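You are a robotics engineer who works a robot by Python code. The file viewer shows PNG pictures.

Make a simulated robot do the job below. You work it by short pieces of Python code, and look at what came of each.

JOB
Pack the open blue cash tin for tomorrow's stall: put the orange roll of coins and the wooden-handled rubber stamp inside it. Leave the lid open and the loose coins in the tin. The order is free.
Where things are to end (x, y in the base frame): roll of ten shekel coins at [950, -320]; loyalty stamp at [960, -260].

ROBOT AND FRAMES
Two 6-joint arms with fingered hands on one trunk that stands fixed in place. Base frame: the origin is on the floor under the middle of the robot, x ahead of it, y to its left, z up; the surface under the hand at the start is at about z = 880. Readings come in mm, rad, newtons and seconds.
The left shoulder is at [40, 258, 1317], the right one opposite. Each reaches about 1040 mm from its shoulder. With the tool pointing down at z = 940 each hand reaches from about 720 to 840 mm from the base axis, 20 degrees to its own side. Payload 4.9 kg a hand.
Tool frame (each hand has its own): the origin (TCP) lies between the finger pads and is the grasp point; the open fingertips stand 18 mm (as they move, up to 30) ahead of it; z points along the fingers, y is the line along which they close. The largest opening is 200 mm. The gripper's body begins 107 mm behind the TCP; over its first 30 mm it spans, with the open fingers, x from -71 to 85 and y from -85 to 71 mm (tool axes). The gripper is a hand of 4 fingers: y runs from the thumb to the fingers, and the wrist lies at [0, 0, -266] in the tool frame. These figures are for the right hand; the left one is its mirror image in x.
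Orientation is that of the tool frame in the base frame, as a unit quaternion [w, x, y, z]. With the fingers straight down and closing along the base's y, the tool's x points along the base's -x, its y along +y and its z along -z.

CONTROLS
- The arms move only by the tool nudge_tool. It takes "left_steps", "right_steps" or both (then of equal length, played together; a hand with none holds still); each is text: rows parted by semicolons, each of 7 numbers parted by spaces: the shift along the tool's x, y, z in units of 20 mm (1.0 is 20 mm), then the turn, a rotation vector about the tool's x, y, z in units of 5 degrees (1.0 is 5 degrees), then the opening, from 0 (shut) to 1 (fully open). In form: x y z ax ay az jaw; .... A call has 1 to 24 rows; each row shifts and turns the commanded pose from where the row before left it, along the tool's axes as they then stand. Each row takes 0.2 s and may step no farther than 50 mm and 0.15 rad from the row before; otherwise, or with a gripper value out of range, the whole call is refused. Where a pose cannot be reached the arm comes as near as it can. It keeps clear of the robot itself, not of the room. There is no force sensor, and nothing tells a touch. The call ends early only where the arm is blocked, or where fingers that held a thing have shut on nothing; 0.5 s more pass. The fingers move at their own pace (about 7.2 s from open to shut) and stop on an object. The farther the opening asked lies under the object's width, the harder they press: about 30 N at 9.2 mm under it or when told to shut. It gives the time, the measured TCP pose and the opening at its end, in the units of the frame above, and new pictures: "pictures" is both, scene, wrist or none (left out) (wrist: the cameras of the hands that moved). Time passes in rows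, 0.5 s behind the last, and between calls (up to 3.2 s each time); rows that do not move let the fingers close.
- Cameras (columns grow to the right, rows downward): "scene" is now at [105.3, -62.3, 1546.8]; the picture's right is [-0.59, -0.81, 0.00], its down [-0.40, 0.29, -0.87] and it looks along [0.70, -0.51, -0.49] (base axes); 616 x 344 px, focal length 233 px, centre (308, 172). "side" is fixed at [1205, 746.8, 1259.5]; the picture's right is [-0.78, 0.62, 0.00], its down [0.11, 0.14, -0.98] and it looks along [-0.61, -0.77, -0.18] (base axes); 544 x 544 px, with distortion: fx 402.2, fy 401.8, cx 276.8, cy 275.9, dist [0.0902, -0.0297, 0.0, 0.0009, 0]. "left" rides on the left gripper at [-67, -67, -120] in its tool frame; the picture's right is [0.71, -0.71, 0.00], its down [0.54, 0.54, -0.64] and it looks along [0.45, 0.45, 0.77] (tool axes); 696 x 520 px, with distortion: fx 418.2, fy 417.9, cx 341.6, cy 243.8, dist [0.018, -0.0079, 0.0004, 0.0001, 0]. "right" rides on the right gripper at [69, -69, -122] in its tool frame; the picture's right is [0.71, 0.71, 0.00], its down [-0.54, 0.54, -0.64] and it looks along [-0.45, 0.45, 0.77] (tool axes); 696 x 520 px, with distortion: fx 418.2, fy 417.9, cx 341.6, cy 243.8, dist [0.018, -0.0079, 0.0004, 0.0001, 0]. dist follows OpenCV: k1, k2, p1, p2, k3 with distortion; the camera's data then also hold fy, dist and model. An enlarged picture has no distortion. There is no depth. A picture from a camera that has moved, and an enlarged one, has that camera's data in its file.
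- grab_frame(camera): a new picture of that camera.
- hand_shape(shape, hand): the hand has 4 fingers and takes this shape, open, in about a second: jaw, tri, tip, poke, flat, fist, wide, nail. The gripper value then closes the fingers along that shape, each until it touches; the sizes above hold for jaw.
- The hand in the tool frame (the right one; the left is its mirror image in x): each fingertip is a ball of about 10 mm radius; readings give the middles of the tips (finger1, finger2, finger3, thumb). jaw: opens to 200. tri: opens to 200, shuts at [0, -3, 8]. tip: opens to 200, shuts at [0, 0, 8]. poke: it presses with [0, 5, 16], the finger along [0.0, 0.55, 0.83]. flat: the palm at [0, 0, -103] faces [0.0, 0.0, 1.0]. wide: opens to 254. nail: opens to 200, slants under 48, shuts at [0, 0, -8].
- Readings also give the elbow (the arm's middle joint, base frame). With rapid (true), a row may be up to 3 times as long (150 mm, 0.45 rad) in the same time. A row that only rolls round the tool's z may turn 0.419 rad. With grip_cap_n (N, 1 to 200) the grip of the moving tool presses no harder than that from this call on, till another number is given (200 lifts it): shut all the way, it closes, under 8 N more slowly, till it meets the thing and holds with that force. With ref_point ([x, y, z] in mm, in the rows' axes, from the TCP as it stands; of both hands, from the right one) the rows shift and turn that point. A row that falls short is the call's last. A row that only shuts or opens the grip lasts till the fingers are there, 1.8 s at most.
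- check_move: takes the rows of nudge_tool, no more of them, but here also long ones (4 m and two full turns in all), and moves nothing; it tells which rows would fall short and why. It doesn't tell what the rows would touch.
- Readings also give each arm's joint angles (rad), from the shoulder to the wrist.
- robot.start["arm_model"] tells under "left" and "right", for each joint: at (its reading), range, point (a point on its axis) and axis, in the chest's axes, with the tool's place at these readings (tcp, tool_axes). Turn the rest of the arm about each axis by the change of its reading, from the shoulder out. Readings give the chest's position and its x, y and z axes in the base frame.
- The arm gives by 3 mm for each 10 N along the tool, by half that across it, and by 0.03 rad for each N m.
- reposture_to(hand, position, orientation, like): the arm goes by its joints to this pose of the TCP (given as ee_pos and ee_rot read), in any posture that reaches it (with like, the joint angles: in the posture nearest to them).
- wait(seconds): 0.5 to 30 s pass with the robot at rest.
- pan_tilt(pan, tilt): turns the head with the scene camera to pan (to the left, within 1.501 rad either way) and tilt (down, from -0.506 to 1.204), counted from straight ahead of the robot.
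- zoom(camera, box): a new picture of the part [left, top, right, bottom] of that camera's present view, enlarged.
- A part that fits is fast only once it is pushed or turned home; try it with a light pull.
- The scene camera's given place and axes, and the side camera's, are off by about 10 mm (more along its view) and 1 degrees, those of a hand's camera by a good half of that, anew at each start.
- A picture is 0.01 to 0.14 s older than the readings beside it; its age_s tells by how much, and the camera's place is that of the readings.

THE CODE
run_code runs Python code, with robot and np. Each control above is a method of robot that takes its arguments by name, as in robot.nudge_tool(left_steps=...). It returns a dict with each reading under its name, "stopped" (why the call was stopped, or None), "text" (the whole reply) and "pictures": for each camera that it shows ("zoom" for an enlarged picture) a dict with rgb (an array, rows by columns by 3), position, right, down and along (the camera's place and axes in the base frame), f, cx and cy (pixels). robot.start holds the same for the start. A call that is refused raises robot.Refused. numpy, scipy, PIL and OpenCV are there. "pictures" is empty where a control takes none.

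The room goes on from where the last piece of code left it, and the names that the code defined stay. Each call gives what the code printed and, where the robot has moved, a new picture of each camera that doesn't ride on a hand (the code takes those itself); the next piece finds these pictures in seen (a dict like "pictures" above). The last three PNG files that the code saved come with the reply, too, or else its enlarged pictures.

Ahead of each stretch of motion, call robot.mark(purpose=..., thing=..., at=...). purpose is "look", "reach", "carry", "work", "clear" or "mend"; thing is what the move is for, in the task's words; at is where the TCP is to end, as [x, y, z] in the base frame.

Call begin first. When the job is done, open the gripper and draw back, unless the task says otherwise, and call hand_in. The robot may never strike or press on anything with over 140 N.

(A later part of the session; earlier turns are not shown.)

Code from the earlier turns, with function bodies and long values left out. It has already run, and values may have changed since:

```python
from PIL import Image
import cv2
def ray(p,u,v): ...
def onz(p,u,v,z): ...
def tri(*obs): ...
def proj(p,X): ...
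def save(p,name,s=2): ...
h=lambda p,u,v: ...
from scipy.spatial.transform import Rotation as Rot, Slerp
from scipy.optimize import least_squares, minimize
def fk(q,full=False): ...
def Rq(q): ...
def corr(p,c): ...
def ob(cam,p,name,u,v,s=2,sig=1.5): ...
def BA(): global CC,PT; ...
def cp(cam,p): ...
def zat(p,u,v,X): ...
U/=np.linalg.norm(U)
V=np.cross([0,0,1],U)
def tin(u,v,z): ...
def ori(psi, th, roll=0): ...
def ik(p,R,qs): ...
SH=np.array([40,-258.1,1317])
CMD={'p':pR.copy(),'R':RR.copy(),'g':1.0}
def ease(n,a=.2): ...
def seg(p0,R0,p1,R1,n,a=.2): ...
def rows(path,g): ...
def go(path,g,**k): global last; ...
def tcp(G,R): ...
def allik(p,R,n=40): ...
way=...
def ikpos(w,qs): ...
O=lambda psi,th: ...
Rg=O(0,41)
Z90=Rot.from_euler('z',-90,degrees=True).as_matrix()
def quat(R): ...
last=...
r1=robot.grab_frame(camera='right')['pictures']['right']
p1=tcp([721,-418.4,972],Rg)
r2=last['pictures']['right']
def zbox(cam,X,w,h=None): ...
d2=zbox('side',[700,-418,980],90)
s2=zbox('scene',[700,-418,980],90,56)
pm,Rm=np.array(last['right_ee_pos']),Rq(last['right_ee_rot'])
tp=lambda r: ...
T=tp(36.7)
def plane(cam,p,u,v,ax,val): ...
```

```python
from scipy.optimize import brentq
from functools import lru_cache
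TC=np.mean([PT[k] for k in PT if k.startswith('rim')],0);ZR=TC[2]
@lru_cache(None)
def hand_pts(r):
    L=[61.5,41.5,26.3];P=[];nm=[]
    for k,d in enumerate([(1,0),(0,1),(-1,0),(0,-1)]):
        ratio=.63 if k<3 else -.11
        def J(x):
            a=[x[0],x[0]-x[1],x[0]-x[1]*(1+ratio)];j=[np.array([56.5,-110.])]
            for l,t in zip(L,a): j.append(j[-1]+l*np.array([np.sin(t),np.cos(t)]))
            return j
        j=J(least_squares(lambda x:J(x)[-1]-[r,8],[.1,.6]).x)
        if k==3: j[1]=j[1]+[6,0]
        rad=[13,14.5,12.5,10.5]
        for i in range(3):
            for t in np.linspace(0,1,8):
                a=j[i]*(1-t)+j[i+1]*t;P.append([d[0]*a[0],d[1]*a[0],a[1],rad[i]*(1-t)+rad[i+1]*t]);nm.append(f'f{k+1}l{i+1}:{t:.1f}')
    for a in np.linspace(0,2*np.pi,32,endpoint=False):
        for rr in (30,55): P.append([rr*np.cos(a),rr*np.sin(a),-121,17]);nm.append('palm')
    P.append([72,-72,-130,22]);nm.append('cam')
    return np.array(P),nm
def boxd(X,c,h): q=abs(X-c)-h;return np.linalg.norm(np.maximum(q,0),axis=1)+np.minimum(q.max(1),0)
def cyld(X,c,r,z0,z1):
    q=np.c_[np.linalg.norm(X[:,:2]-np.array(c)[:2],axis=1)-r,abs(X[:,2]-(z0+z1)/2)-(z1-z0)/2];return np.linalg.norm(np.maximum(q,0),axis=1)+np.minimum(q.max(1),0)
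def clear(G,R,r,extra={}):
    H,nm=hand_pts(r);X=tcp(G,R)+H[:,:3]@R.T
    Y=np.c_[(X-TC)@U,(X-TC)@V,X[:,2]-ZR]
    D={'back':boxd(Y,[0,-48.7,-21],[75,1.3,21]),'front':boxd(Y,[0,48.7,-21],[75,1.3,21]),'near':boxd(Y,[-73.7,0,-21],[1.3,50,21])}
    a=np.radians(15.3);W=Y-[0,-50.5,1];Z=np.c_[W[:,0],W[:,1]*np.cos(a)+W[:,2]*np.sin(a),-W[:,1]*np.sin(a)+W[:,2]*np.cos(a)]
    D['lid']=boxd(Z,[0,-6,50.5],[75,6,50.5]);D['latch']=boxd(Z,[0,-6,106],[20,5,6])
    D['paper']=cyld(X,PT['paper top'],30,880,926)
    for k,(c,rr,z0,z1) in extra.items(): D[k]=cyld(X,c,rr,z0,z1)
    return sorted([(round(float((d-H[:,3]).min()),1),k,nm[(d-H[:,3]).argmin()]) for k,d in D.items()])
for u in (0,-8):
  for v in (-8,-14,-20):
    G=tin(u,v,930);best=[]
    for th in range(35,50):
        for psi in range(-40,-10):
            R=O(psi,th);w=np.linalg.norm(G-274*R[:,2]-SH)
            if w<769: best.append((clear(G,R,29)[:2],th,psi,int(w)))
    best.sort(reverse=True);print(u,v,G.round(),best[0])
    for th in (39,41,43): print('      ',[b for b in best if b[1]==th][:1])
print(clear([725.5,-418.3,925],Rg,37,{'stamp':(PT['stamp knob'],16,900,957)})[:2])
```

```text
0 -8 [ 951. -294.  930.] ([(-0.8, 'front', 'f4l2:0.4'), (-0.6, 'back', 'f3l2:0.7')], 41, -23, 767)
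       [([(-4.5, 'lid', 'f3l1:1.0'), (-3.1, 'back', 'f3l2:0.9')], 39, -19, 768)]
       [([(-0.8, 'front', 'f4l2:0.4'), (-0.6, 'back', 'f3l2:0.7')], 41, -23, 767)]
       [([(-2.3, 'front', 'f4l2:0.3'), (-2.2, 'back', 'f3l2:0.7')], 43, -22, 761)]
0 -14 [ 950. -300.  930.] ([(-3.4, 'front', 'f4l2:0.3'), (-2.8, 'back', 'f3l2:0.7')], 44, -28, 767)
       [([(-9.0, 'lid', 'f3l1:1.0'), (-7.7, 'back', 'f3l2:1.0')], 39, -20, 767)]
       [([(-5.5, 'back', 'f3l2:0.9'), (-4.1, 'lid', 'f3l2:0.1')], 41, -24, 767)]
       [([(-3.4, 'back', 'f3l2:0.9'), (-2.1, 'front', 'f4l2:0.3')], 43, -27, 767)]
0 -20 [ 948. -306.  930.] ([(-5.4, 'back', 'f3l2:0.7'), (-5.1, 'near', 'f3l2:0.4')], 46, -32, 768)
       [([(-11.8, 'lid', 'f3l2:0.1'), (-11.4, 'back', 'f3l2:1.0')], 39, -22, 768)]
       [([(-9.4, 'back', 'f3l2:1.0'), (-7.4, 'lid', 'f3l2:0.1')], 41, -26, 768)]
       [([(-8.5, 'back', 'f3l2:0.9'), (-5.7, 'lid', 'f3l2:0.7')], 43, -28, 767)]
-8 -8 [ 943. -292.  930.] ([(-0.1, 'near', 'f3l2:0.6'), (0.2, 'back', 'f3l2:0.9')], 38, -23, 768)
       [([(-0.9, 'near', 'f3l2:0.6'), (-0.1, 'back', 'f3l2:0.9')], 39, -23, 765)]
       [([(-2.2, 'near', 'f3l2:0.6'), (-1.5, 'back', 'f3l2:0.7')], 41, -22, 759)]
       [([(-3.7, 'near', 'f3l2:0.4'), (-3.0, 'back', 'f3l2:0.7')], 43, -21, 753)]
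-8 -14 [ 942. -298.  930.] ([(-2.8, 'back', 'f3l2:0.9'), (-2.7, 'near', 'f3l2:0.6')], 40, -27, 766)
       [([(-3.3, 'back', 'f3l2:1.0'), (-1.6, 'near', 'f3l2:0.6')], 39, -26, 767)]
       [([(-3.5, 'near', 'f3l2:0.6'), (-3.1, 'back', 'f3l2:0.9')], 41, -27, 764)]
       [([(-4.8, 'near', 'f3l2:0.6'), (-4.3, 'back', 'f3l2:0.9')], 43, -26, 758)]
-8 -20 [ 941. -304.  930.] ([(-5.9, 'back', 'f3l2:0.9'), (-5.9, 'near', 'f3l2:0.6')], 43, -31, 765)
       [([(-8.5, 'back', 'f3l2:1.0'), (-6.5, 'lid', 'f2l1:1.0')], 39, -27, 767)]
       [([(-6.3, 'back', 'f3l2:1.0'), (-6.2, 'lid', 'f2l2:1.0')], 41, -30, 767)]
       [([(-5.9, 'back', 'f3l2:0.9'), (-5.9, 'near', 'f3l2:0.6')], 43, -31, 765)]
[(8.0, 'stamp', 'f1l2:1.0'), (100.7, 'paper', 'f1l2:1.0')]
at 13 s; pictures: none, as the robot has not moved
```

```python
def clear(G,R,r,extra={}):
    H,nm=hand_pts(r);X=tcp(G,R)+H[:,:3]@R.T
    Y=np.c_[(X-TC)@U,(X-TC)@V,X[:,2]-ZR]
    D={'back':boxd(Y,[0,-48.7,-21],[75,1.3,21]),'front':boxd(Y,[0,48.7,-21],[75,1.3,21]),'near':boxd(Y,[-73.7,0,-21],[1.3,50,21])}
    a=np.radians(15.3);W=Y-[0,-50.5,1];Z=np.c_[W[:,0],W[:,1]*np.cos(a)+W[:,2]*np.sin(a),-W[:,1]*np.sin(a)+W[:,2]*np.cos(a)]
    D['lidplate']=boxd(Z,[0,-11,50.5],[75,1.5,50.5]);D['lidlow']=boxd(Z,[0,-6,1.5],[75,6,1.5]);D['lidtop']=boxd(Z,[0,-6,99.5],[75,6,1.5]);D['lidnear']=boxd(Z,[-73.5,-6,50.5],[1.5,6,50.5]);D['latch']=boxd(Z,[0,-6,106],[20,5,6])
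    D['paper']=cyld(X,PT['paper top'],30,880,926)
    for k,(c,rr,z0,z1) in extra.items(): D[k]=cyld(X,c,rr,z0,z1)
    return sorted([(round(float((d-H[:,3]).min()),2),k,nm[(d-H[:,3]).argmin()]) for k,d in D.items()])
from scipy.optimize import differential_evolution as DE
def place(x,v,hgt,gap):
    beta,psi,th,rho,u=x
    R=ori(psi,th,-90+rho);ax=R@O(0,beta).T@[0,0,1.];tau=np.degrees(np.arccos(min(1,ax[2])))
    L=hgt-17.3*np.sin(np.radians(beta))
    G=tin(u,v,886+gap+12*np.sin(np.radians(tau)))+L*ax
    return G,R,tau
for v in (-12,-17):
  for tmax in (.5,5):
    for hgt,gap in ((55,0),(57,2)):
        def f(x):
            G,R,tau=place(x,v,hgt,gap)
            return -clear(G,R,27)[0][0]+3*max(0,tau-tmax)+3*max(0,np.linalg.norm(G-274*R[:,2]-SH)-770)
        o=DE(f,[(28,48),(-38,-10),(33,50),(-10,10),(-10,6)],seed=0,maxiter=50,popsize=12,tol=1e-3,polish=False)
        G,R,tau=place(o.x,v,hgt,gap);print(v,tmax,hgt,gap,o.x.round(1),G.round(),clear(G,R,27)[:3])
```

```text
-12 0.5 55 0 [ 38.9 -26.7  39.3  -0.5  -6.4] [ 944. -296.  930.] [(0.42, 'near', 'f3l2:0.6'), (0.43, 'back', 'f3l2:0.9'), (2.31, 'front', 'f4l2:0.4')]
-12 0.5 57 2 [ 37.9 -27.8  38.3  -0.4 -10. ] [ 940. -295.  934.] [(2.88, 'back', 'f3l2:1.0'), (2.89, 'near', 'f3l2:0.7'), (5.27, 'lidlow', 'f3l2:1.0')]
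-12 5 55 0 [ 34.4 -28.1  38.3  -5.3  -9.3] [ 940. -292.  932.] [(2.52, 'back', 'f3l2:1.0'), (2.52, 'near', 'f3l2:0.7'), (2.67, 'front', 'f4l2:0.4')]
-12 5 57 2 [ 34.9 -29.3  38.7  -5.3  -9.5] [ 939. -292.  936.] [(5.28, 'back', 'f3l2:1.0'), (5.28, 'near', 'f3l2:0.7'), (5.64, 'front', 'f4l2:0.4')]
-17 0.5 55 0 [ 39.  -30.   39.5  -0.2 -10. ] [ 939. -300.  930.] [(-1.93, 'back', 'f3l2:1.0'), (-1.88, 'near', 'f3l2:0.6'), (0.98, 'lidlow', 'f3l2:0.9')]
-17 0.5 57 2 [ 40.  -31.7  40.4  -0.5  -9.9] [ 939. -300.  934.] [(0.21, 'back', 'f3l2:1.0'), (0.34, 'near', 'f3l2:0.7'), (2.78, 'lidlow', 'f3l2:1.0')]
-17 5 55 0 [ 36.3 -31.6  40.1  -5.1 -10. ] [ 938. -297.  932.] [(-0.14, 'back', 'f3l2:1.0'), (-0.14, 'near', 'f3l2:0.7'), (1.09, 'front', 'f4l2:0.3')]
-17 5 57 2 [ 33.3 -30.8  38.2  -1.2 -10. ] [ 936. -298.  936.] [(2.57, 'back', 'f3l2:1.0'), (2.72, 'near', 'f3l2:0.9'), (4.17, 'lidlow', 'f3l2:1.0')]
at 13 s; pictures: none, as the robot has not moved
```

```python
PIN=np.array([-15.55,-15.55,0])   # middle between finger3 and thumb tips, from the tips' centre
def place2(x,u,v,hgt):
    psi,th,rho=x;R=ori(psi,th,-90+rho);return tin(u,v,886+hgt)-R@PIN,R
for u in (0,-8):
  for v in (-16,-22):
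    for rmax in (1,12,22):
        def f(x):
            G,R=place2(x,u,v,48)
            return -clear(G,R,35)[0][0]+3*max(0,np.linalg.norm(G-274*R[:,2]-SH)-769)
        o=DE(f,[(-38,-10),(33,58),(-rmax,rmax)],seed=0,maxiter=40,popsize=12,tol=1e-3,polish=False)
        G,R=place2(o.x,u,v,48);print(u,v,rmax,o.x.round(1),tin(u,v,0).round(),clear(G,R,35)[:3])
```

```text
0 -16 1 [-34.6  53.7   1. ] [ 949. -302.    0.] [(-1.26, 'lidlow', 'f3l2:1.0'), (-1.25, 'back', 'f3l2:1.0'), (2.02, 'lidtop', 'f2l2:0.1')]
0 -16 12 [-34.   54.2  -7.5] [ 949. -302.    0.] [(-0.57, 'front', 'f4l2:0.1'), (-0.57, 'lidlow', 'f3l2:1.0'), (-0.57, 'lidnear', 'f3l1:1.0')]
0 -16 22 [-34.   54.2  -7.5] [ 949. -302.    0.] [(-0.58, 'lidlow', 'f3l2:1.0'), (-0.58, 'lidnear', 'f3l1:1.0'), (-0.46, 'front', 'f4l2:0.1')]
0 -22 1 [-33.4  51.   -1. ] [ 948. -308.    0.] [(-4.28, 'lidlow', 'f3l2:1.0'), (-4.28, 'lidnear', 'f3l1:1.0'), (-3.56, 'lidtop', 'f2l2:0.1')]
0 -22 12 [-35.8  55.6  -5.2] [ 948. -308.    0.] [(-3.93, 'lidnear', 'f3l2:0.1'), (-3.92, 'lidlow', 'f3l2:1.0'), (-0.51, 'front', 'f4l1:1.0')]
0 -22 22 [-36.   56.2  -5.6] [ 948. -308.    0.] [(-3.92, 'lidlow', 'f3l2:1.0'), (-3.92, 'lidnear', 'f3l2:0.1'), (-1.62, 'front', 'f4l1:1.0')]
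-8 -16 1 [-36.5  51.6   0.6] [ 942. -300.    0.] [(0.25, 'back', 'f3l2:1.0'), (0.25, 'lidlow', 'f3l2:1.0'), (1.81, 'lidtop', 'f2l2:0.1')]
-8 -16 12 [-36.1  52.5  -8.2] [ 942. -300.    0.] [(0.81, 'lidlow', 'f3l2:1.0'), (0.82, 'lidnear', 'f3l2:0.3'), (0.86, 'front', 'f4l2:0.3')]
-8 -16 22 [-36.1  52.5  -8.2] [ 942. -300.    0.] [(0.82, 'lidlow', 'f3l2:1.0'), (0.82, 'lidnear', 'f3l2:0.3'), (0.84, 'front', 'f4l2:0.3')]
-8 -22 1 [-36.2  50.3  -1. ] [ 940. -306.    0.] [(-3.35, 'lidlow', 'f3l2:1.0'), (-3.34, 'lidtop', 'f2l2:0.1'), (-2.27, 'lidnear', 'f3l2:0.3')]
-8 -22 12 [-37.9  53.9  -5.7] [ 940. -306.    0.] [(-2.66, 'lidlow', 'f3l2:1.0'), (-2.64, 'lidnear', 'f3l2:0.3'), (0.65, 'back', 'f3l3:0.3')]
-8 -22 22 [-38.   54.2  -6. ] [ 940. -306.    0.] [(-2.64, 'lidlow', 'f3l2:1.0'), (-2.64, 'lidnear', 'f3l2:0.3'), (0.47, 'front', 'f4l2:0.1')]
at 13 s; pictures: none, as the robot has not moved
```

```python
Rg=O(0,37)
go(seg(CMD['p'],CMD['R'],tcp([726.2,-418.0,932],Rg),Rg,7,.35),np.linspace(.27,.19,7),pictures='wrist')
def state(): return np.array(last['right_ee_pos']),Rq(last['right_ee_rot'])
def overlay(cam,p,curves,name,s=2):
    im=cv2.resize(p['rgb'],None,fx=s,fy=s,interpolation=cv2.INTER_CUBIC);c=cp(cam,p)
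    for C in curves:
        uv=np.array([(proj(c,X)+.5)*s-.5 for X in C]).round().astype(np.int32);cv2.polylines(im,[uv],False,(0,255,0),1,cv2.LINE_AA)
    Image.fromarray(im).save(name)
def circ(c,r): return [np.array(c)+[r*np.cos(a),r*np.sin(a),0] for a in np.linspace(0,2*np.pi,33)]
rt=PT['roll top'];rollC=[circ(rt,12),circ(rt,8),circ(rt-[0,0,57.3],12)]
r3=last['pictures']['right'];overlay('right',r3,rollC,'a.png')
d3=zbox('side',[720,-418,935],90);save(d3,'b.png')
pm,Rm=state();print('centre',pm+8*Rm[:,2])
for t in last['right_fingertips']:
    X=pm+Rm@t;print(X.round(1),np.linalg.norm((X-rt)[:2]).round(1))
```

```text
stopped None pos [719.7, -418.3, 938.9] err [-1.7 -0.3  0.5] rot err [ 0.05 -0.23 -0.08] w 37.5 
tips [[27.9, 0.0, 8.2], [-0.3, 28.1, 7.4], [-27.6, 0.6, 8.0], [0.7, -29.0, 7.5]] 
q [0.346, 0.447, 0.0, 1.662, 0.916, -1.613, 1.307]
centre [ 724.53975172 -418.30131157  932.53000773]
[ 740.4 -398.6  944.3] 24.7
[ 739.8 -438.4  944.9] 24.7
[ 709.3 -438.2  921. ] 25.6
[ 708.3 -397.3  920.8] 27.2
at 15 s; pictures: scene, side, a.png, b.png
```

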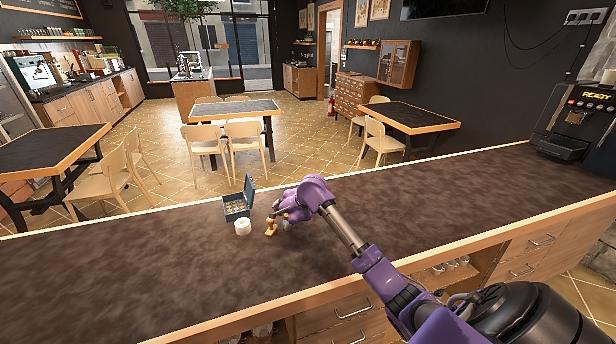

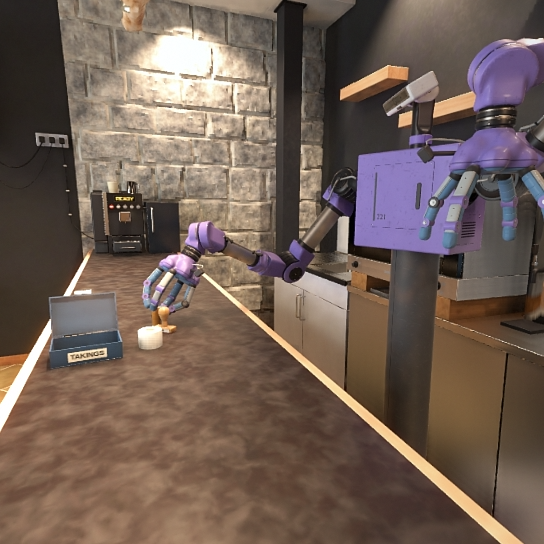

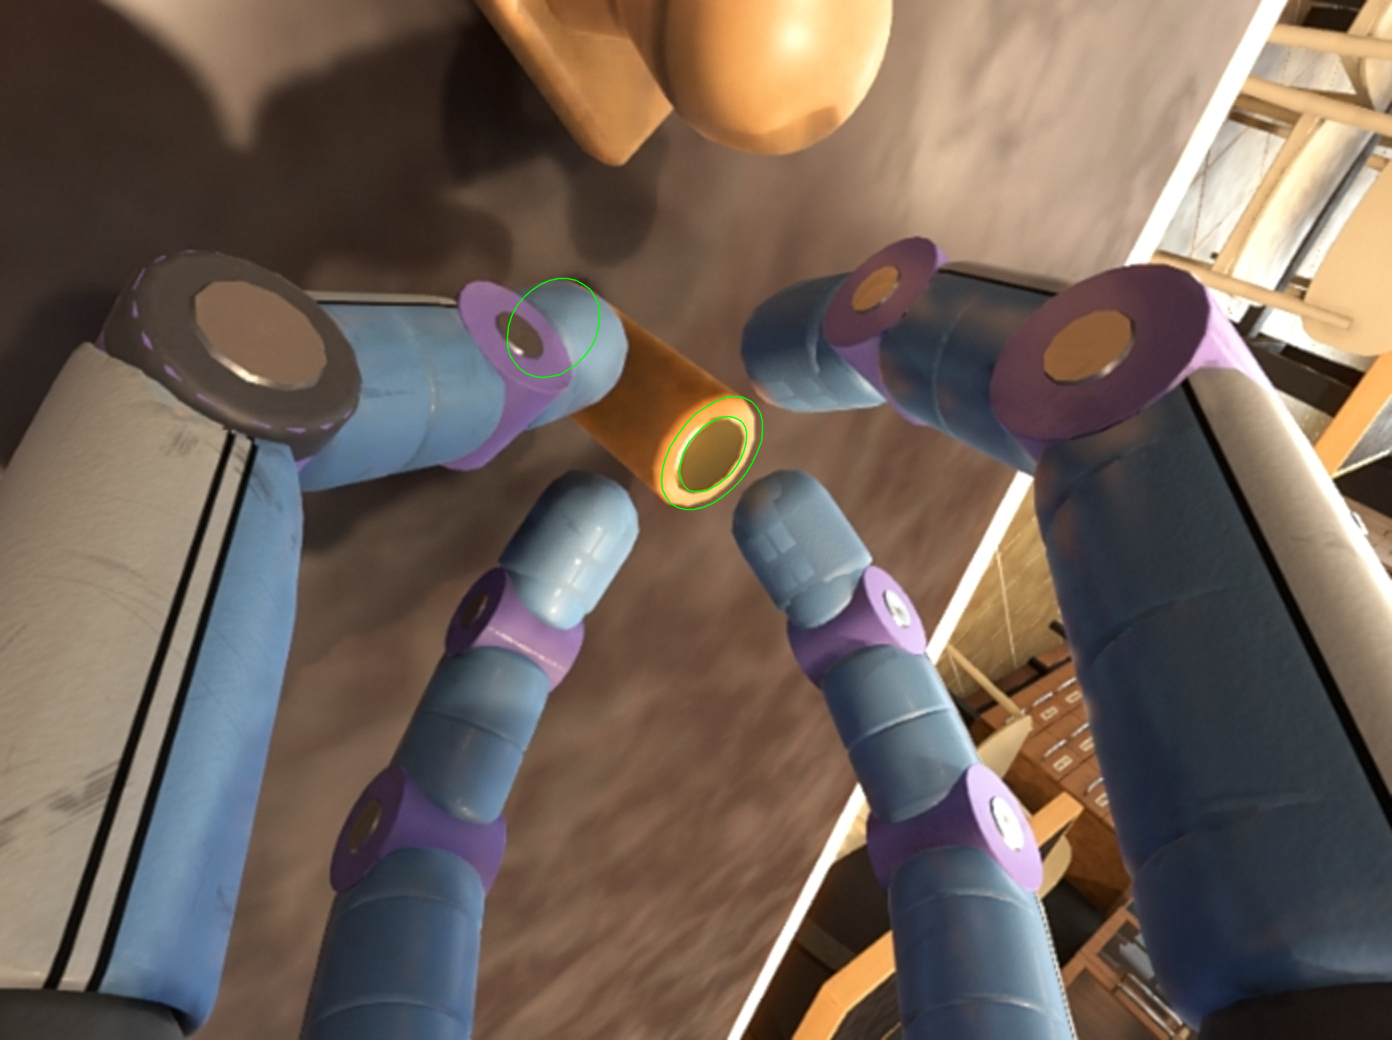

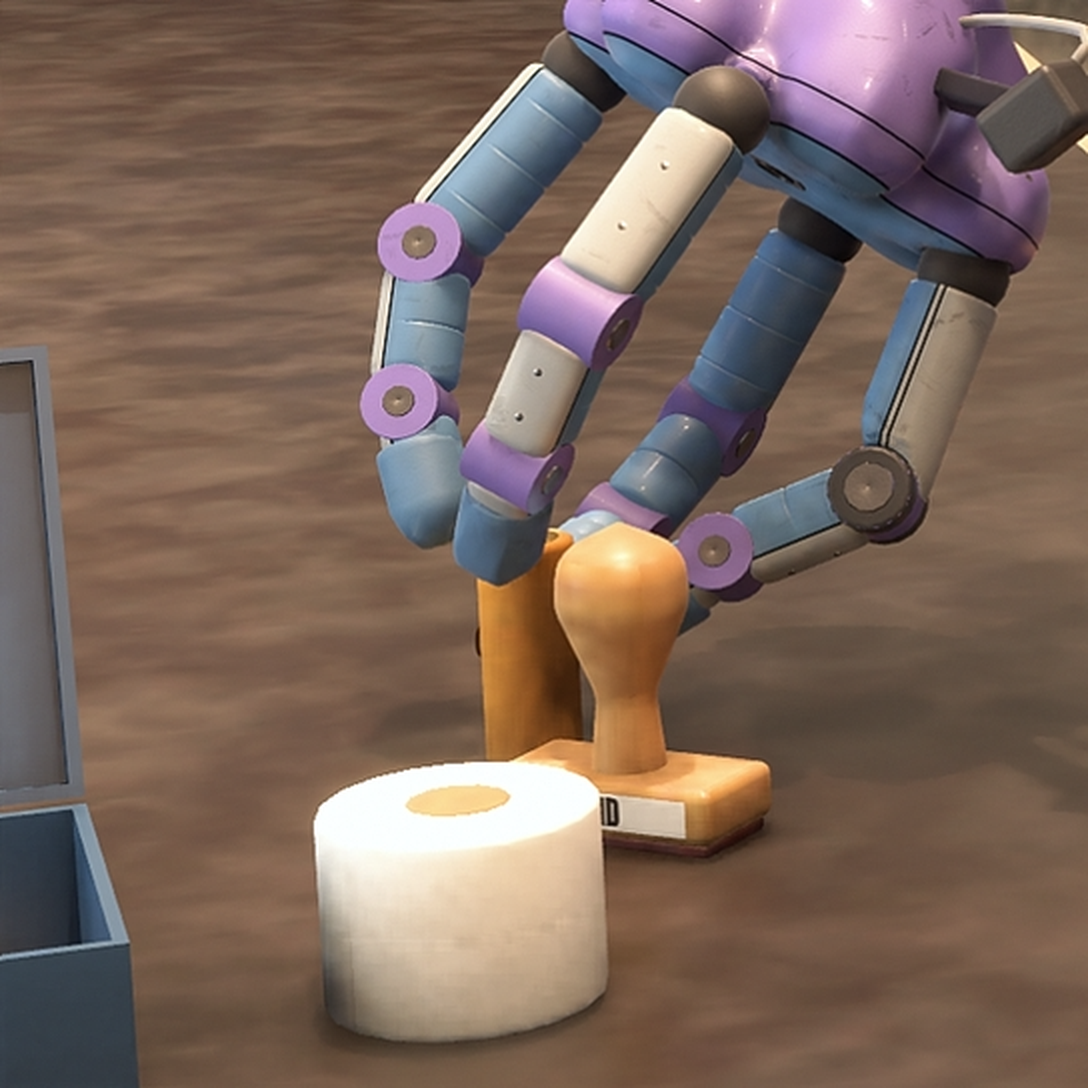

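```python
p=CMD['p']+[.3,0,-1.7]
go([(p,Rg)]*2,[.19,.08],grip_cap_n=14,pictures='wrist')
r4=last['pictures']['right'];overlay('right',r4,rollC,'a.png')
d3=zbox('side',[720,-418,935],90);overlay('side',d3,rollC,'b.png')
```

```text
stopped None pos [719.1, -419.0, 937.0] err [-2.6 -1.   0.3] rot err [ 0.05 -0.23 -0.08] w 27.3 
tips [[20.5, -0.7, 7.4], [-0.2, 21.2, 6.8], [-19.9, 0.3, 7.0], [0.2, -20.3, 6.4]] 
q [0.346, 0.447, 0.0, 1.66, 0.913, -1.609, 1.306]
at 16 s; pictures: scene, side, a.png, b.png
```

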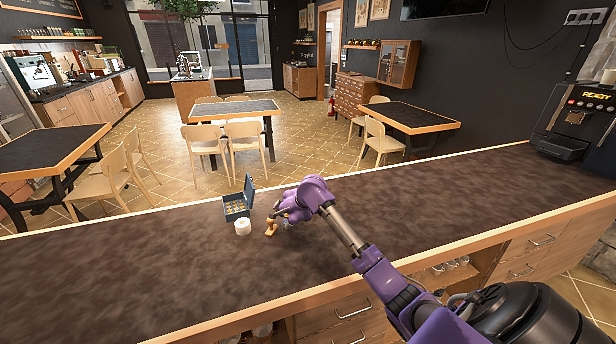

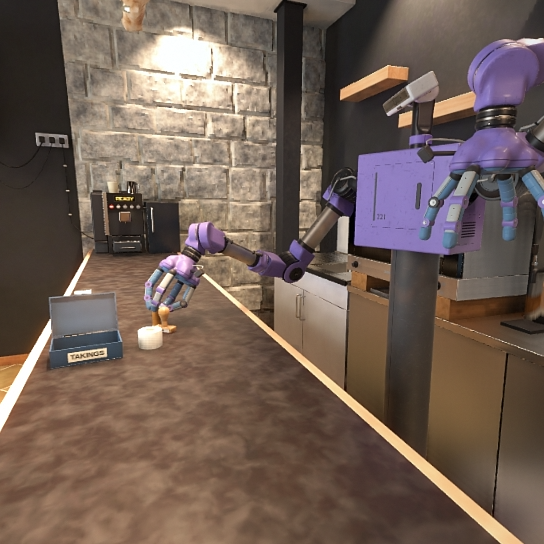

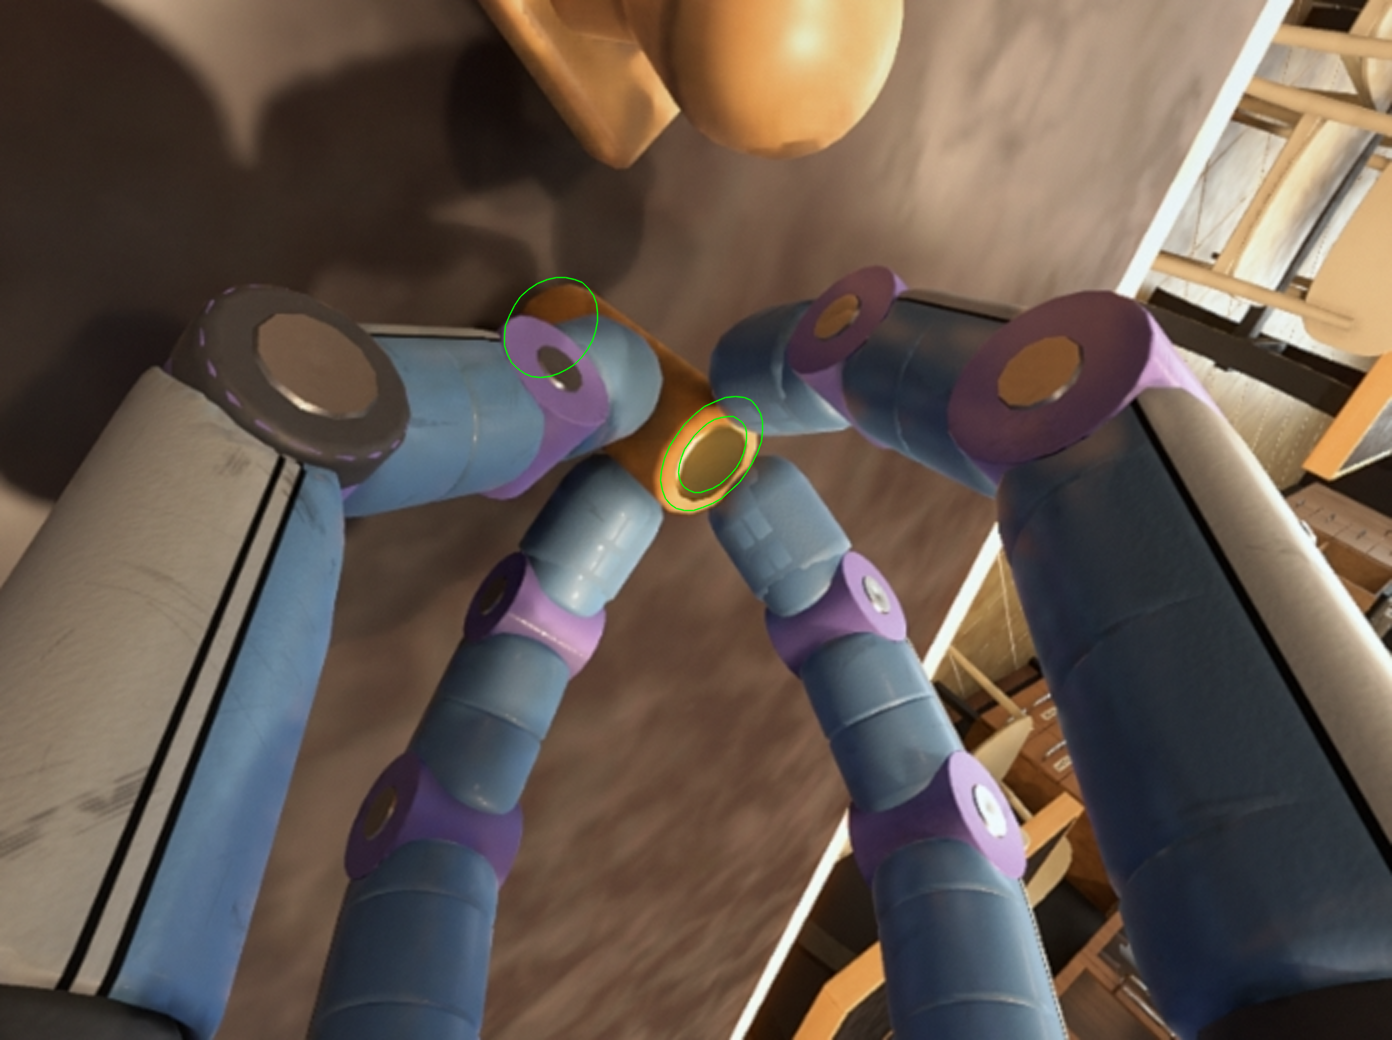

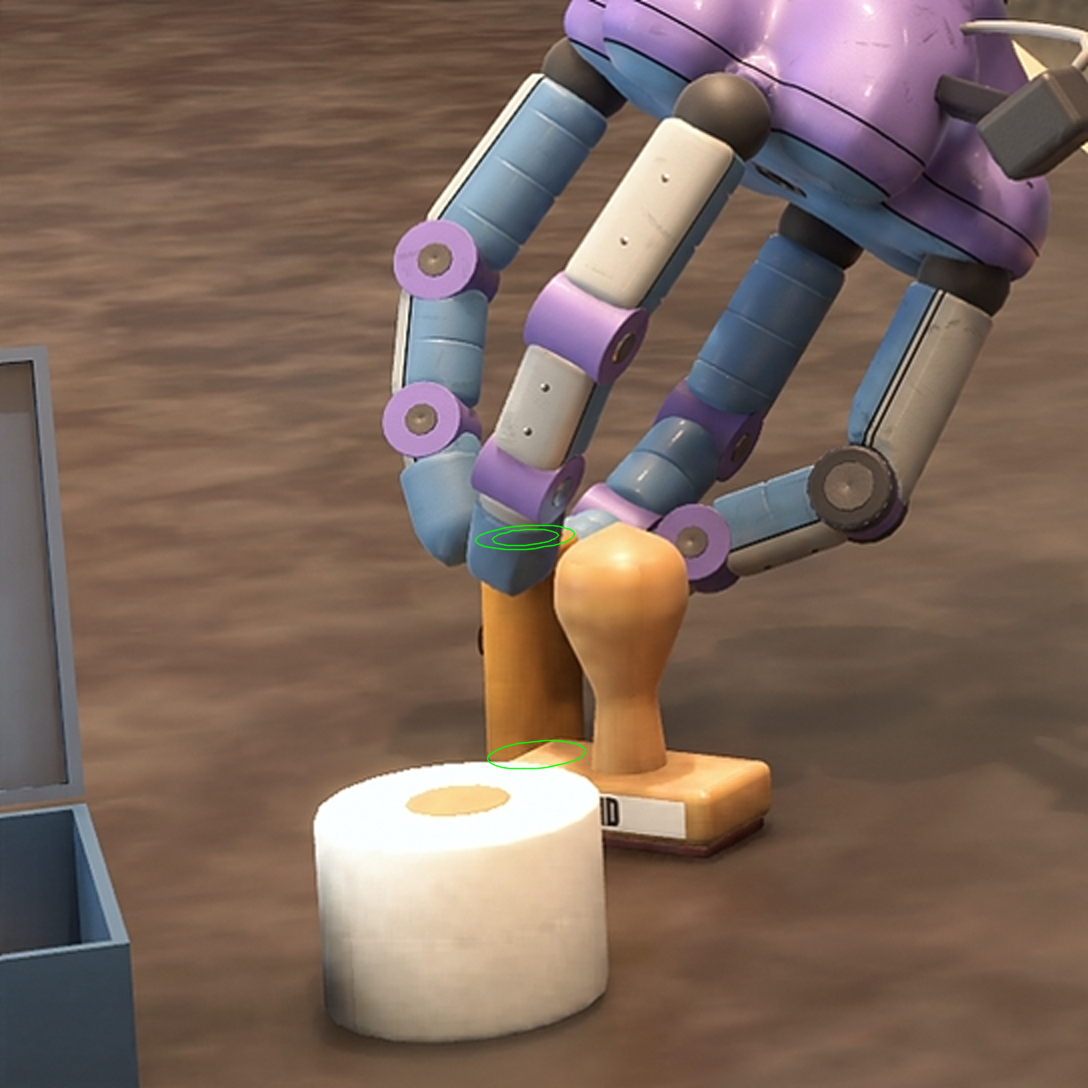

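```python
pg_roll,Rg_roll=state();pg_cmd=CMD['p'].copy()
robot.mark(purpose='carry',thing='orange roll of coins',at=[940,-300,942])
p=CMD['p'].copy()
go([(p+[0,0,z],Rg) for z in (3,8,14)],.08,pictures='wrist')
pm,Rm=state()
held=lambda C:[[pm+Rm@Rg_roll.T@(np.array(X)-pg_roll) for X in c] for c in C]
r5=last['pictures']['right'];overlay('right',r5,held(rollC),'a.png')
d3=zbox('side',[720,-418,935],90);overlay('side',d3,held(rollC),'b.png')
```

```text
stopped None pos [720.8, -418.4, 950.4] err [-0.9 -0.4 -0.3] rot err [ 0.01 -0.13 -0.09] w 26.4 
tips [[19.6, -0.7, 7.8], [-1.4, 20.4, 6.7], [-20.1, -0.8, 6.5], [0.2, -20.3, 6.4]] 
q [0.361, 0.454, 0.0, 1.672, 0.935, -1.644, 1.326]
at 17 s; pictures: scene, side, a.png, b.png
```

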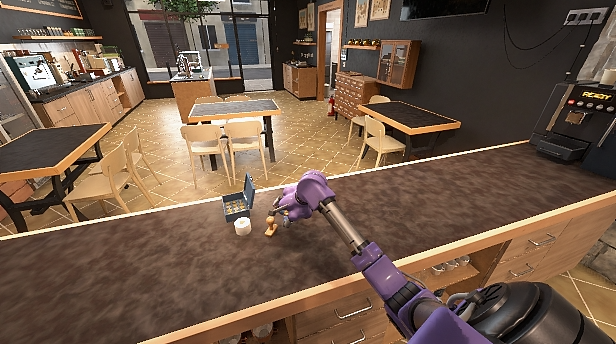

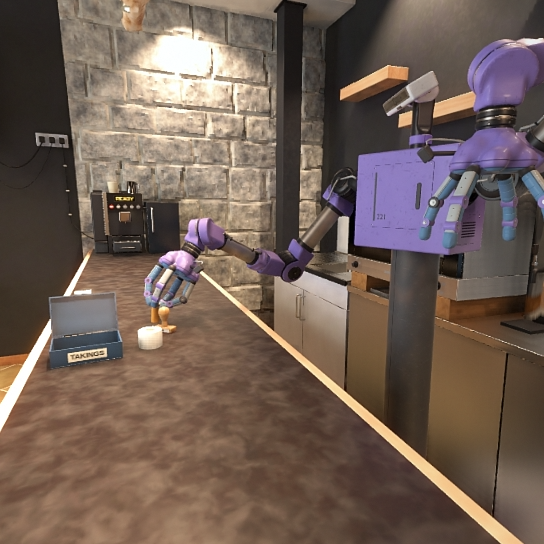

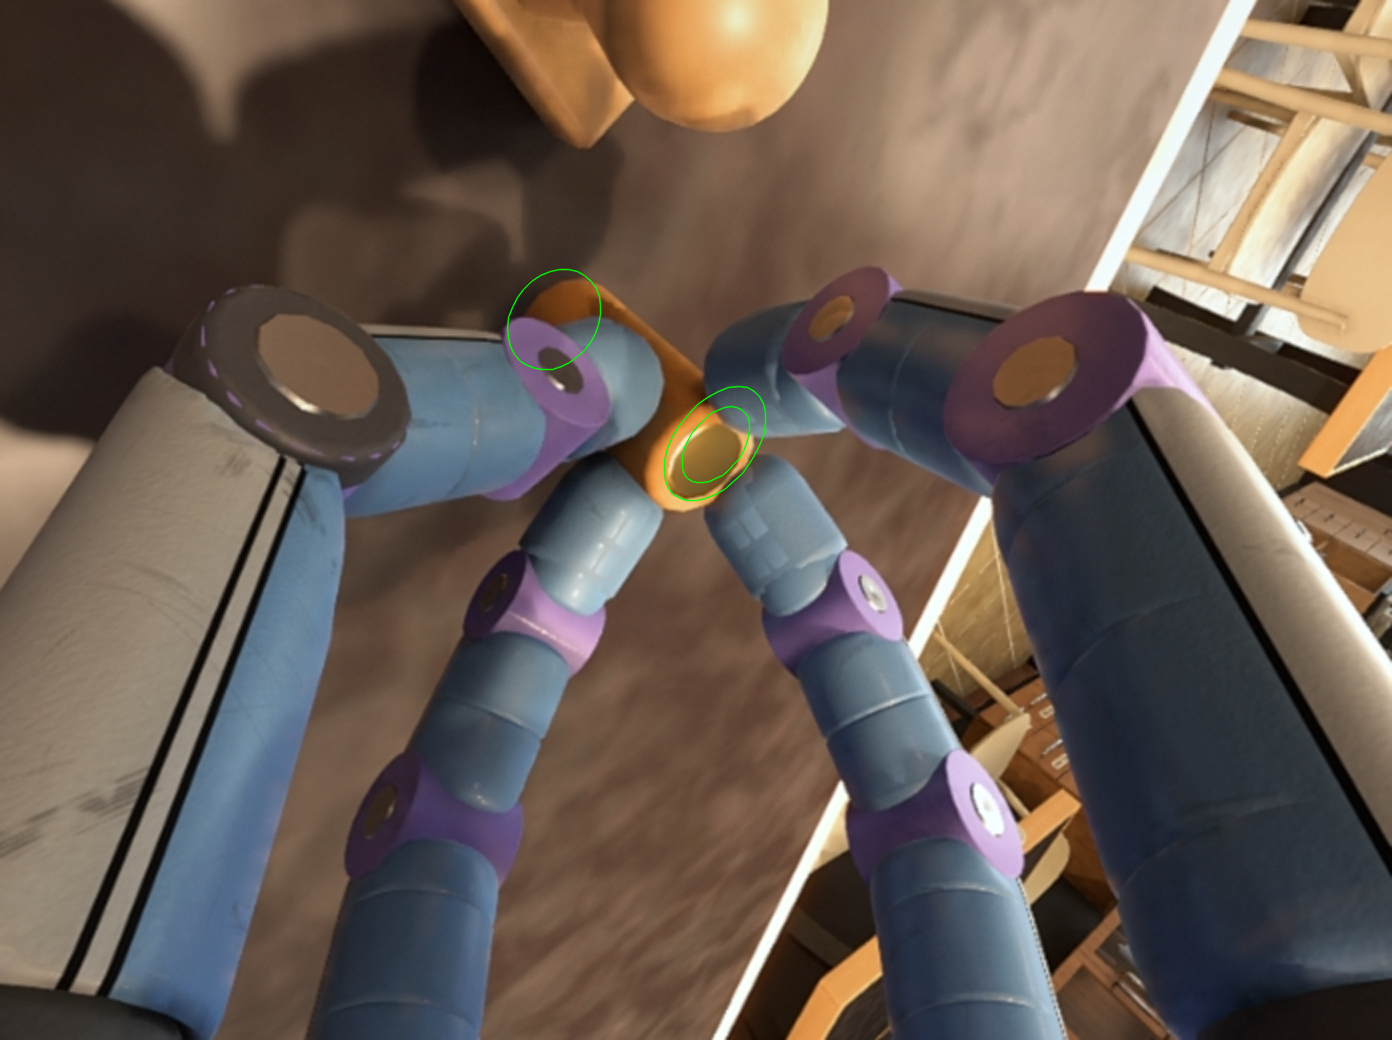

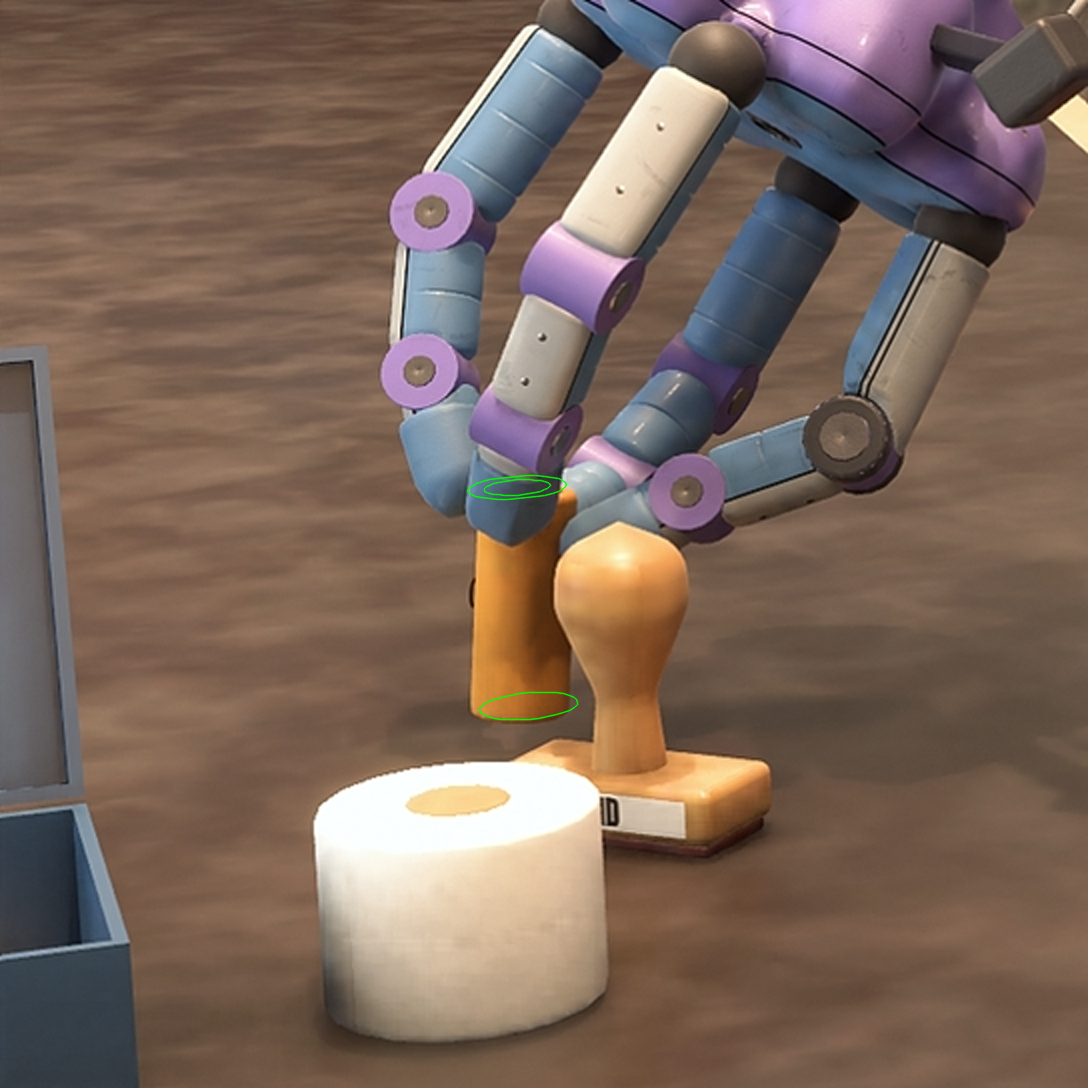

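```python
w_=robot.wait(seconds=0.5);print(w_['clock'],last['clock'],w_['right_gripper_width'],w_['right_fingertips'])
r6=robot.grab_frame(camera='right')['pictures']['right']
d4=zbox('side',[720,-418,935],90)
Image.fromarray(np.hstack([p['rgb'][120:290,230:420] for p in (r4,r5,r6)])).resize((1710,510),Image.LANCZOS).save('a.png')
Image.fromarray(np.hstack([p['rgb'][220:380,200:330] for p in (d3,d4)])).resize((1300,800),Image.LANCZOS).save('b.png')
def edge(p,v):
    a=p['rgb'][v-2:v+3,220:260].astype(float).mean(0);g=a[:,0]-a[:,2];t=(g[:6].mean()+g[22:28].mean())/2;i=np.argmax(g>t);return round(220+i-(g[i]-t)/(g[i]-g[i-1]),2)
for p in (d3,d4): print([edge(p,v) for v in (280,320,335,350)])
```

```text
17.7 17.2 26.6 [[19.6, -0.7, 7.8], [-1.4, 20.4, 6.7], [-20.1, -0.8, 6.5], [0.3, -19.7, 7.0]]
[np.float64(237.47), np.float64(236.03), np.float64(235.47), np.float64(234.98)]
[np.float64(236.97), np.float64(234.95), np.float64(234.42), np.float64(233.86)]
at 18 s; pictures: scene, side, a.png, b.png
```

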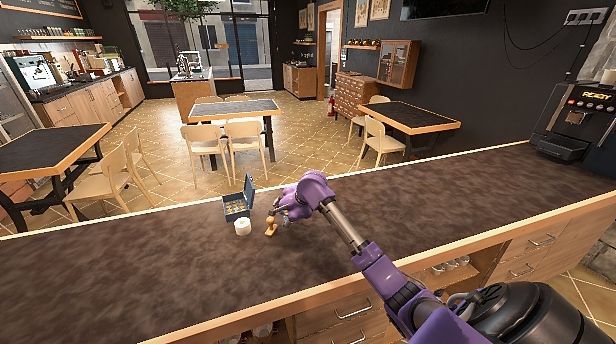

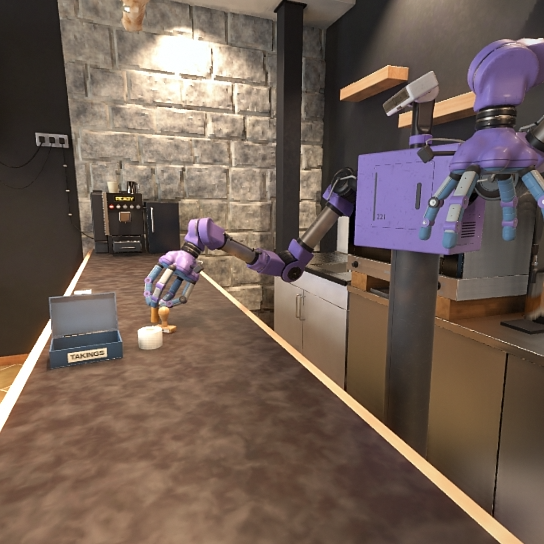

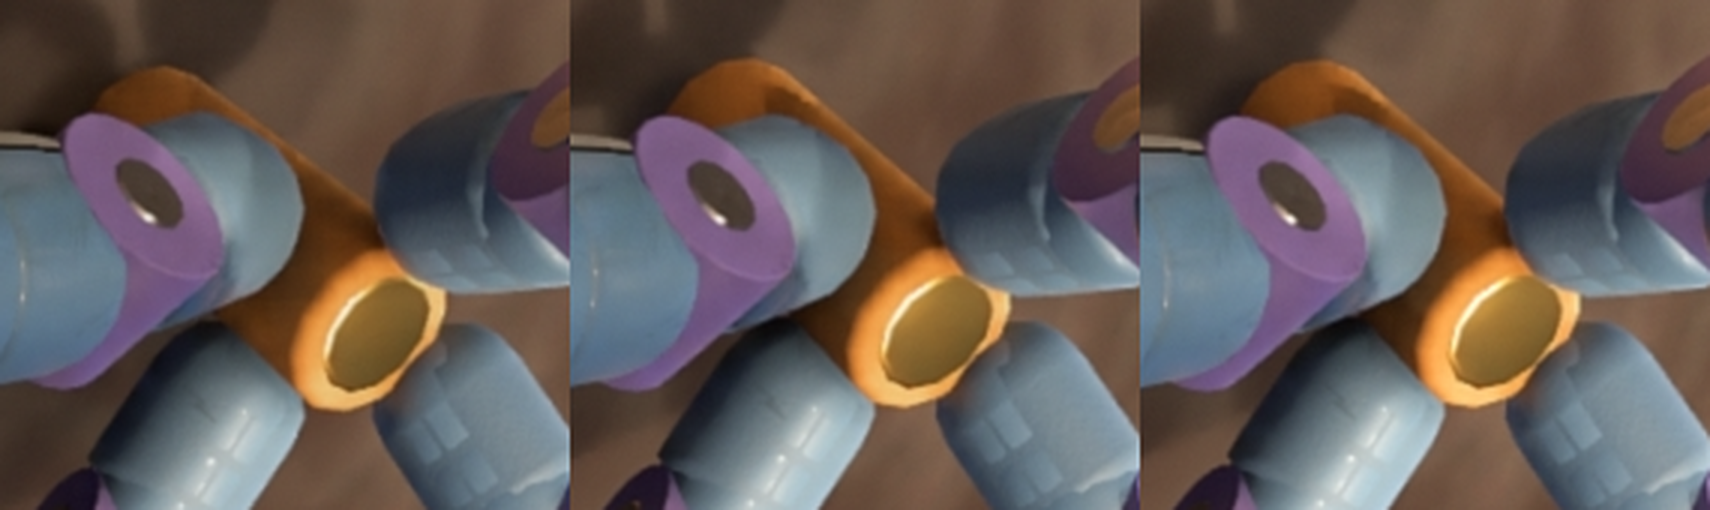

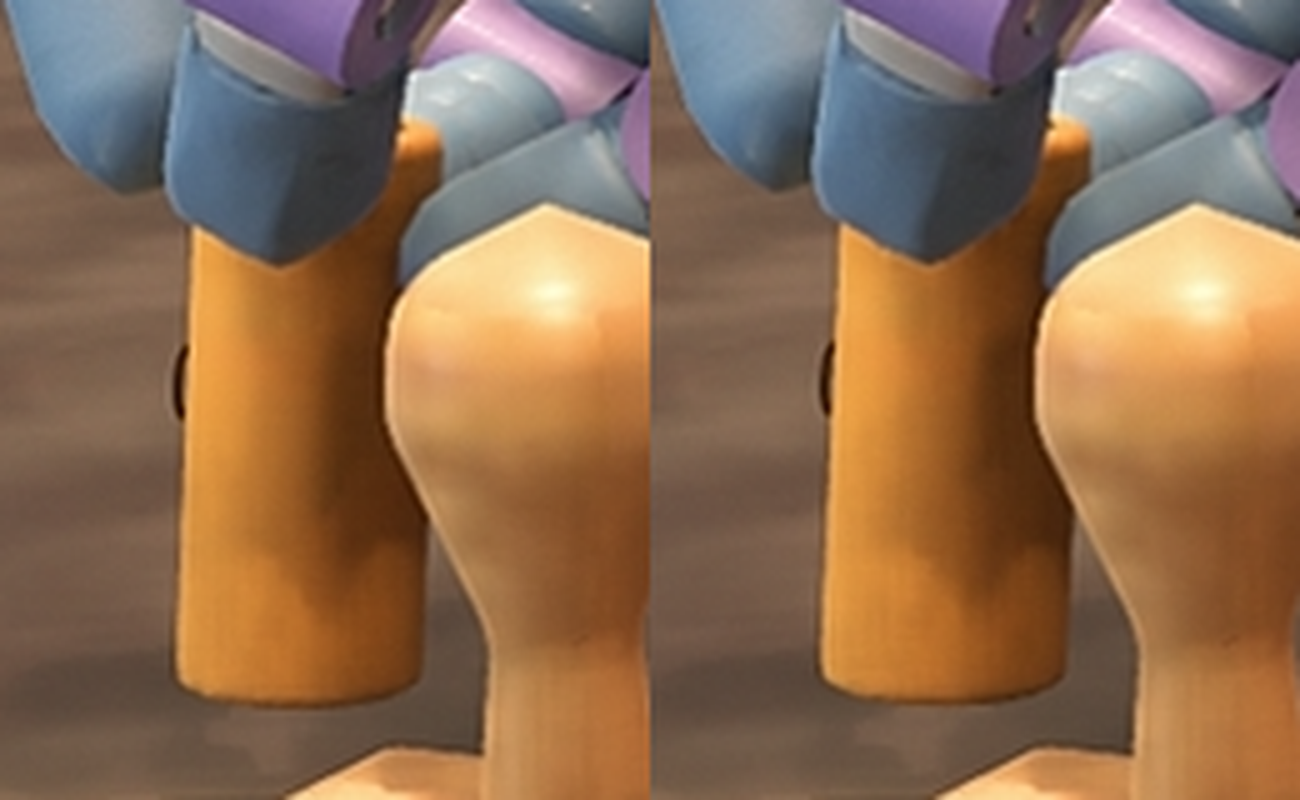

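```python
from scipy.interpolate import CubicSpline, PchipInterpolator
for u in (-8,-12,-16):
  for v in (-14,-17):
    G=tin(u,v,937.5);best=[]
    for th in np.arange(34,44,1):
        for psi in range(-36,-15):
            R=O(psi,th);w=np.linalg.norm(G-274*R[:,2]-SH)
            if w<770: best.append((clear(G,R,25)[:2],int(th),psi,int(w)))
    best.sort(reverse=True);print(u,v,G.round())
    for th in (35,37,39): print('      ',[b for b in best if b[1]==th][:1])
def spline(W,n,a=.25):
    # W rows: x y z psi theta rho (tips' centre)
    W=np.array(W,float);d=np.r_[0,np.cumsum(np.linalg.norm(np.diff(W*[1,1,1,2,2,2],axis=0),axis=1))]
    f=PchipInterpolator(d/d[-1],W);out=[]
    for w in f(np.minimum(ease(n,a),1)):
        R=ori(w[3],w[4],-90+w[5]);out.append((tcp(w[:3],R),R))
    return out
G0=CMD['p']+8*CMD['R'][:,2]
path=spline([[*G0,0,37,0],[735,-412,995,-2,37,0],[778,-335,1020,-14,37,0],[850,-270,1005,-26,37,0],[*tin(-32,-6,990),-28,37,0],[*tin(-16,-13,972),-28,37.5,0]],15)
q=np.array(last['right_joint angles'])
for p,R in path:
    G=p+8*R[:,2];q,e=ik(p,R,q);print(G.round(),q.round(2),round(e,1),clear(G,R,21,{'stamp':(PT['stamp knob'],16,900,959)})[:1])
print(robot.check_move(right_steps=rows(path,.08))['text'])
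```

```text
-8 -14 [ 942. -298.  938.]
       [([(-4.14, 'lidnear', 'f3l2:0.1'), (1.29, 'lidlow', 'f3l2:1.0')], 35, -19, 769)]
       [([(1.43, 'lidnear', 'f3l2:0.3'), (2.86, 'back', 'f3l2:1.0')], 37, -24, 768)]
       [([(4.05, 'back', 'f3l2:1.0'), (5.45, 'lidnear', 'f3l2:0.3')], 39, -28, 769)]
-8 -17 [ 941. -301.  938.]
       [([(-5.9, 'lidnear', 'f3l2:0.1'), (-0.37, 'lidlow', 'f3l2:1.0')], 35, -20, 769)]
       [([(-0.36, 'lidnear', 'f3l2:0.3'), (1.47, 'lidlow', 'f3l2:1.0')], 37, -25, 769)]
       [([(2.36, 'back', 'f3l2:1.0'), (3.4, 'lidlow', 'f3l2:1.0')], 39, -29, 769)]
-12 -14 [ 938. -297.  938.]
       [([(0.86, 'lidnear', 'f3l2:0.3'), (3.41, 'back', 'f3l2:1.0')], 35, -23, 769)]
       [([(4.35, 'back', 'f3l2:1.0'), (4.82, 'lidnear', 'f3l2:0.4')], 37, -27, 769)]
       [([(4.99, 'near', 'f3l2:0.7'), (5.23, 'back', 'f3l2:1.0')], 39, -30, 768)]
-12 -17 [ 937. -300.  938.]
       [([(-0.88, 'lidnear', 'f3l2:0.3'), (1.65, 'lidlow', 'f3l2:1.0')], 35, -24, 769)]
       [([(2.79, 'back', 'f3l2:1.0'), (2.97, 'lidnear', 'f3l2:0.4')], 37, -28, 769)]
       [([(3.47, 'back', 'f3l2:1.0'), (4.78, 'lidlow', 'f3l2:1.0')], 39, -31, 769)]
-16 -14 [ 934. -296.  938.]
       [([(4.31, 'lidnear', 'f3l2:0.4'), (4.76, 'back', 'f3l2:1.0')], 35, -26, 769)]
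       [([(4.65, 'near', 'f3l2:0.9'), (4.89, 'back', 'f3l2:1.0')], 37, -28, 766)]
       [([(3.49, 'back', 'f3l2:1.0'), (3.69, 'near', 'f3l2:0.9')], 39, -27, 760)]
-16 -17 [ 934. -299.  938.]
       [([(2.38, 'lidnear', 'f3l2:0.6'), (3.34, 'back', 'f3l2:1.0')], 35, -27, 769)]
       [([(3.8, 'back', 'f3l2:1.0'), (4.29, 'near', 'f3l2:0.9')], 37, -30, 768)]
       [([(2.91, 'near', 'f3l2:0.9'), (3.47, 'back', 'f3l2:1.0')], 39, -31, 765)]
[ 727. -418.  954.] [ 0.38  0.45  0.    1.68  0.95 -1.68  1.34] 0.0 [(26.03, 'stamp', 'f1l3:0.3')]
[ 729. -417.  972.] [ 0.41  0.45  0.    1.69  0.96 -1.73  1.38] 0.0 [(29.48, 'stamp', 'f4l3:0.6')]
[ 734. -413.  992.] [ 0.45  0.43  0.    1.69  0.97 -1.79  1.42] 0.0 [(32.98, 'stamp', 'f4l3:1.0')]
[ 742. -401. 1004.] [ 0.49  0.38  0.    1.69  0.91 -1.84  1.47] 0.0 [(32.75, 'stamp', 'f4l3:1.0')]
[ 754. -376. 1014.] [ 0.53  0.27  0.    1.67  0.79 -1.9   1.53] 0.0 [(35.36, 'stamp', 'f4l3:1.0')]
[ 769. -348. 1019.] [ 0.58  0.15  0.    1.63  0.64 -1.92  1.58] 0.0 [(41.9, 'stamp', 'f3l3:1.0')]
[ 785. -325. 1020.] [ 0.62  0.06  0.    1.57  0.5  -1.9   1.62] 0.0 [(45.17, 'stamp', 'f3l3:0.6')]
[ 804. -301. 1016.] [ 0.67 -0.03  0.    1.48  0.36 -1.86  1.66] 0.0 [(47.5, 'lidnear', 'f2l3:1.0')]
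[ 824. -281. 1011.] [ 0.73 -0.09  0.    1.36  0.23 -1.8   1.72] 0.0 [(42.92, 'lidnear', 'f2l3:0.4')]
[ 847. -270. 1006.] [ 0.79 -0.11  0.    1.23  0.16 -1.73  1.76] 0.0 [(38.22, 'lidnear', 'f2l2:1.0')]
[ 873. -272. 1001.] [ 0.87 -0.1   0.    1.08  0.11 -1.65  1.77] 0.0 [(32.33, 'lidnear', 'f2l2:1.0')]
[ 903. -279.  996.] [ 0.98 -0.09  0.    0.87  0.07 -1.54  1.78] 0.0 [(31.22, 'lidtop', 'f2l2:0.9')]
[ 922. -285.  989.] [ 1.06 -0.07  0.    0.71  0.04 -1.44  1.77] 0.0 [(27.38, 'lidtop', 'f2l2:0.7')]
[ 931. -291.  979.] [ 1.1  -0.06  0.    0.61  0.01 -1.36  1.76] 0.0 [(20.54, 'lidtop', 'f2l2:0.4')]
[ 934. -295.  972.] [ 1.11 -0.06  0.    0.56 -0.01 -1.31  1.76] 0.0 [(15.92, 'lidtop', 'f2l2:0.3')]
every row is in reach
right fingertips at the last pose, as now bent (base frame): [[950.0, -287.0, 981.0], [936.0, -313.0, 981.0], [916.0, -301.0, 964.0], [930.0, -277.0, 964.0]]
at 18 s; pictures: scene, side
```

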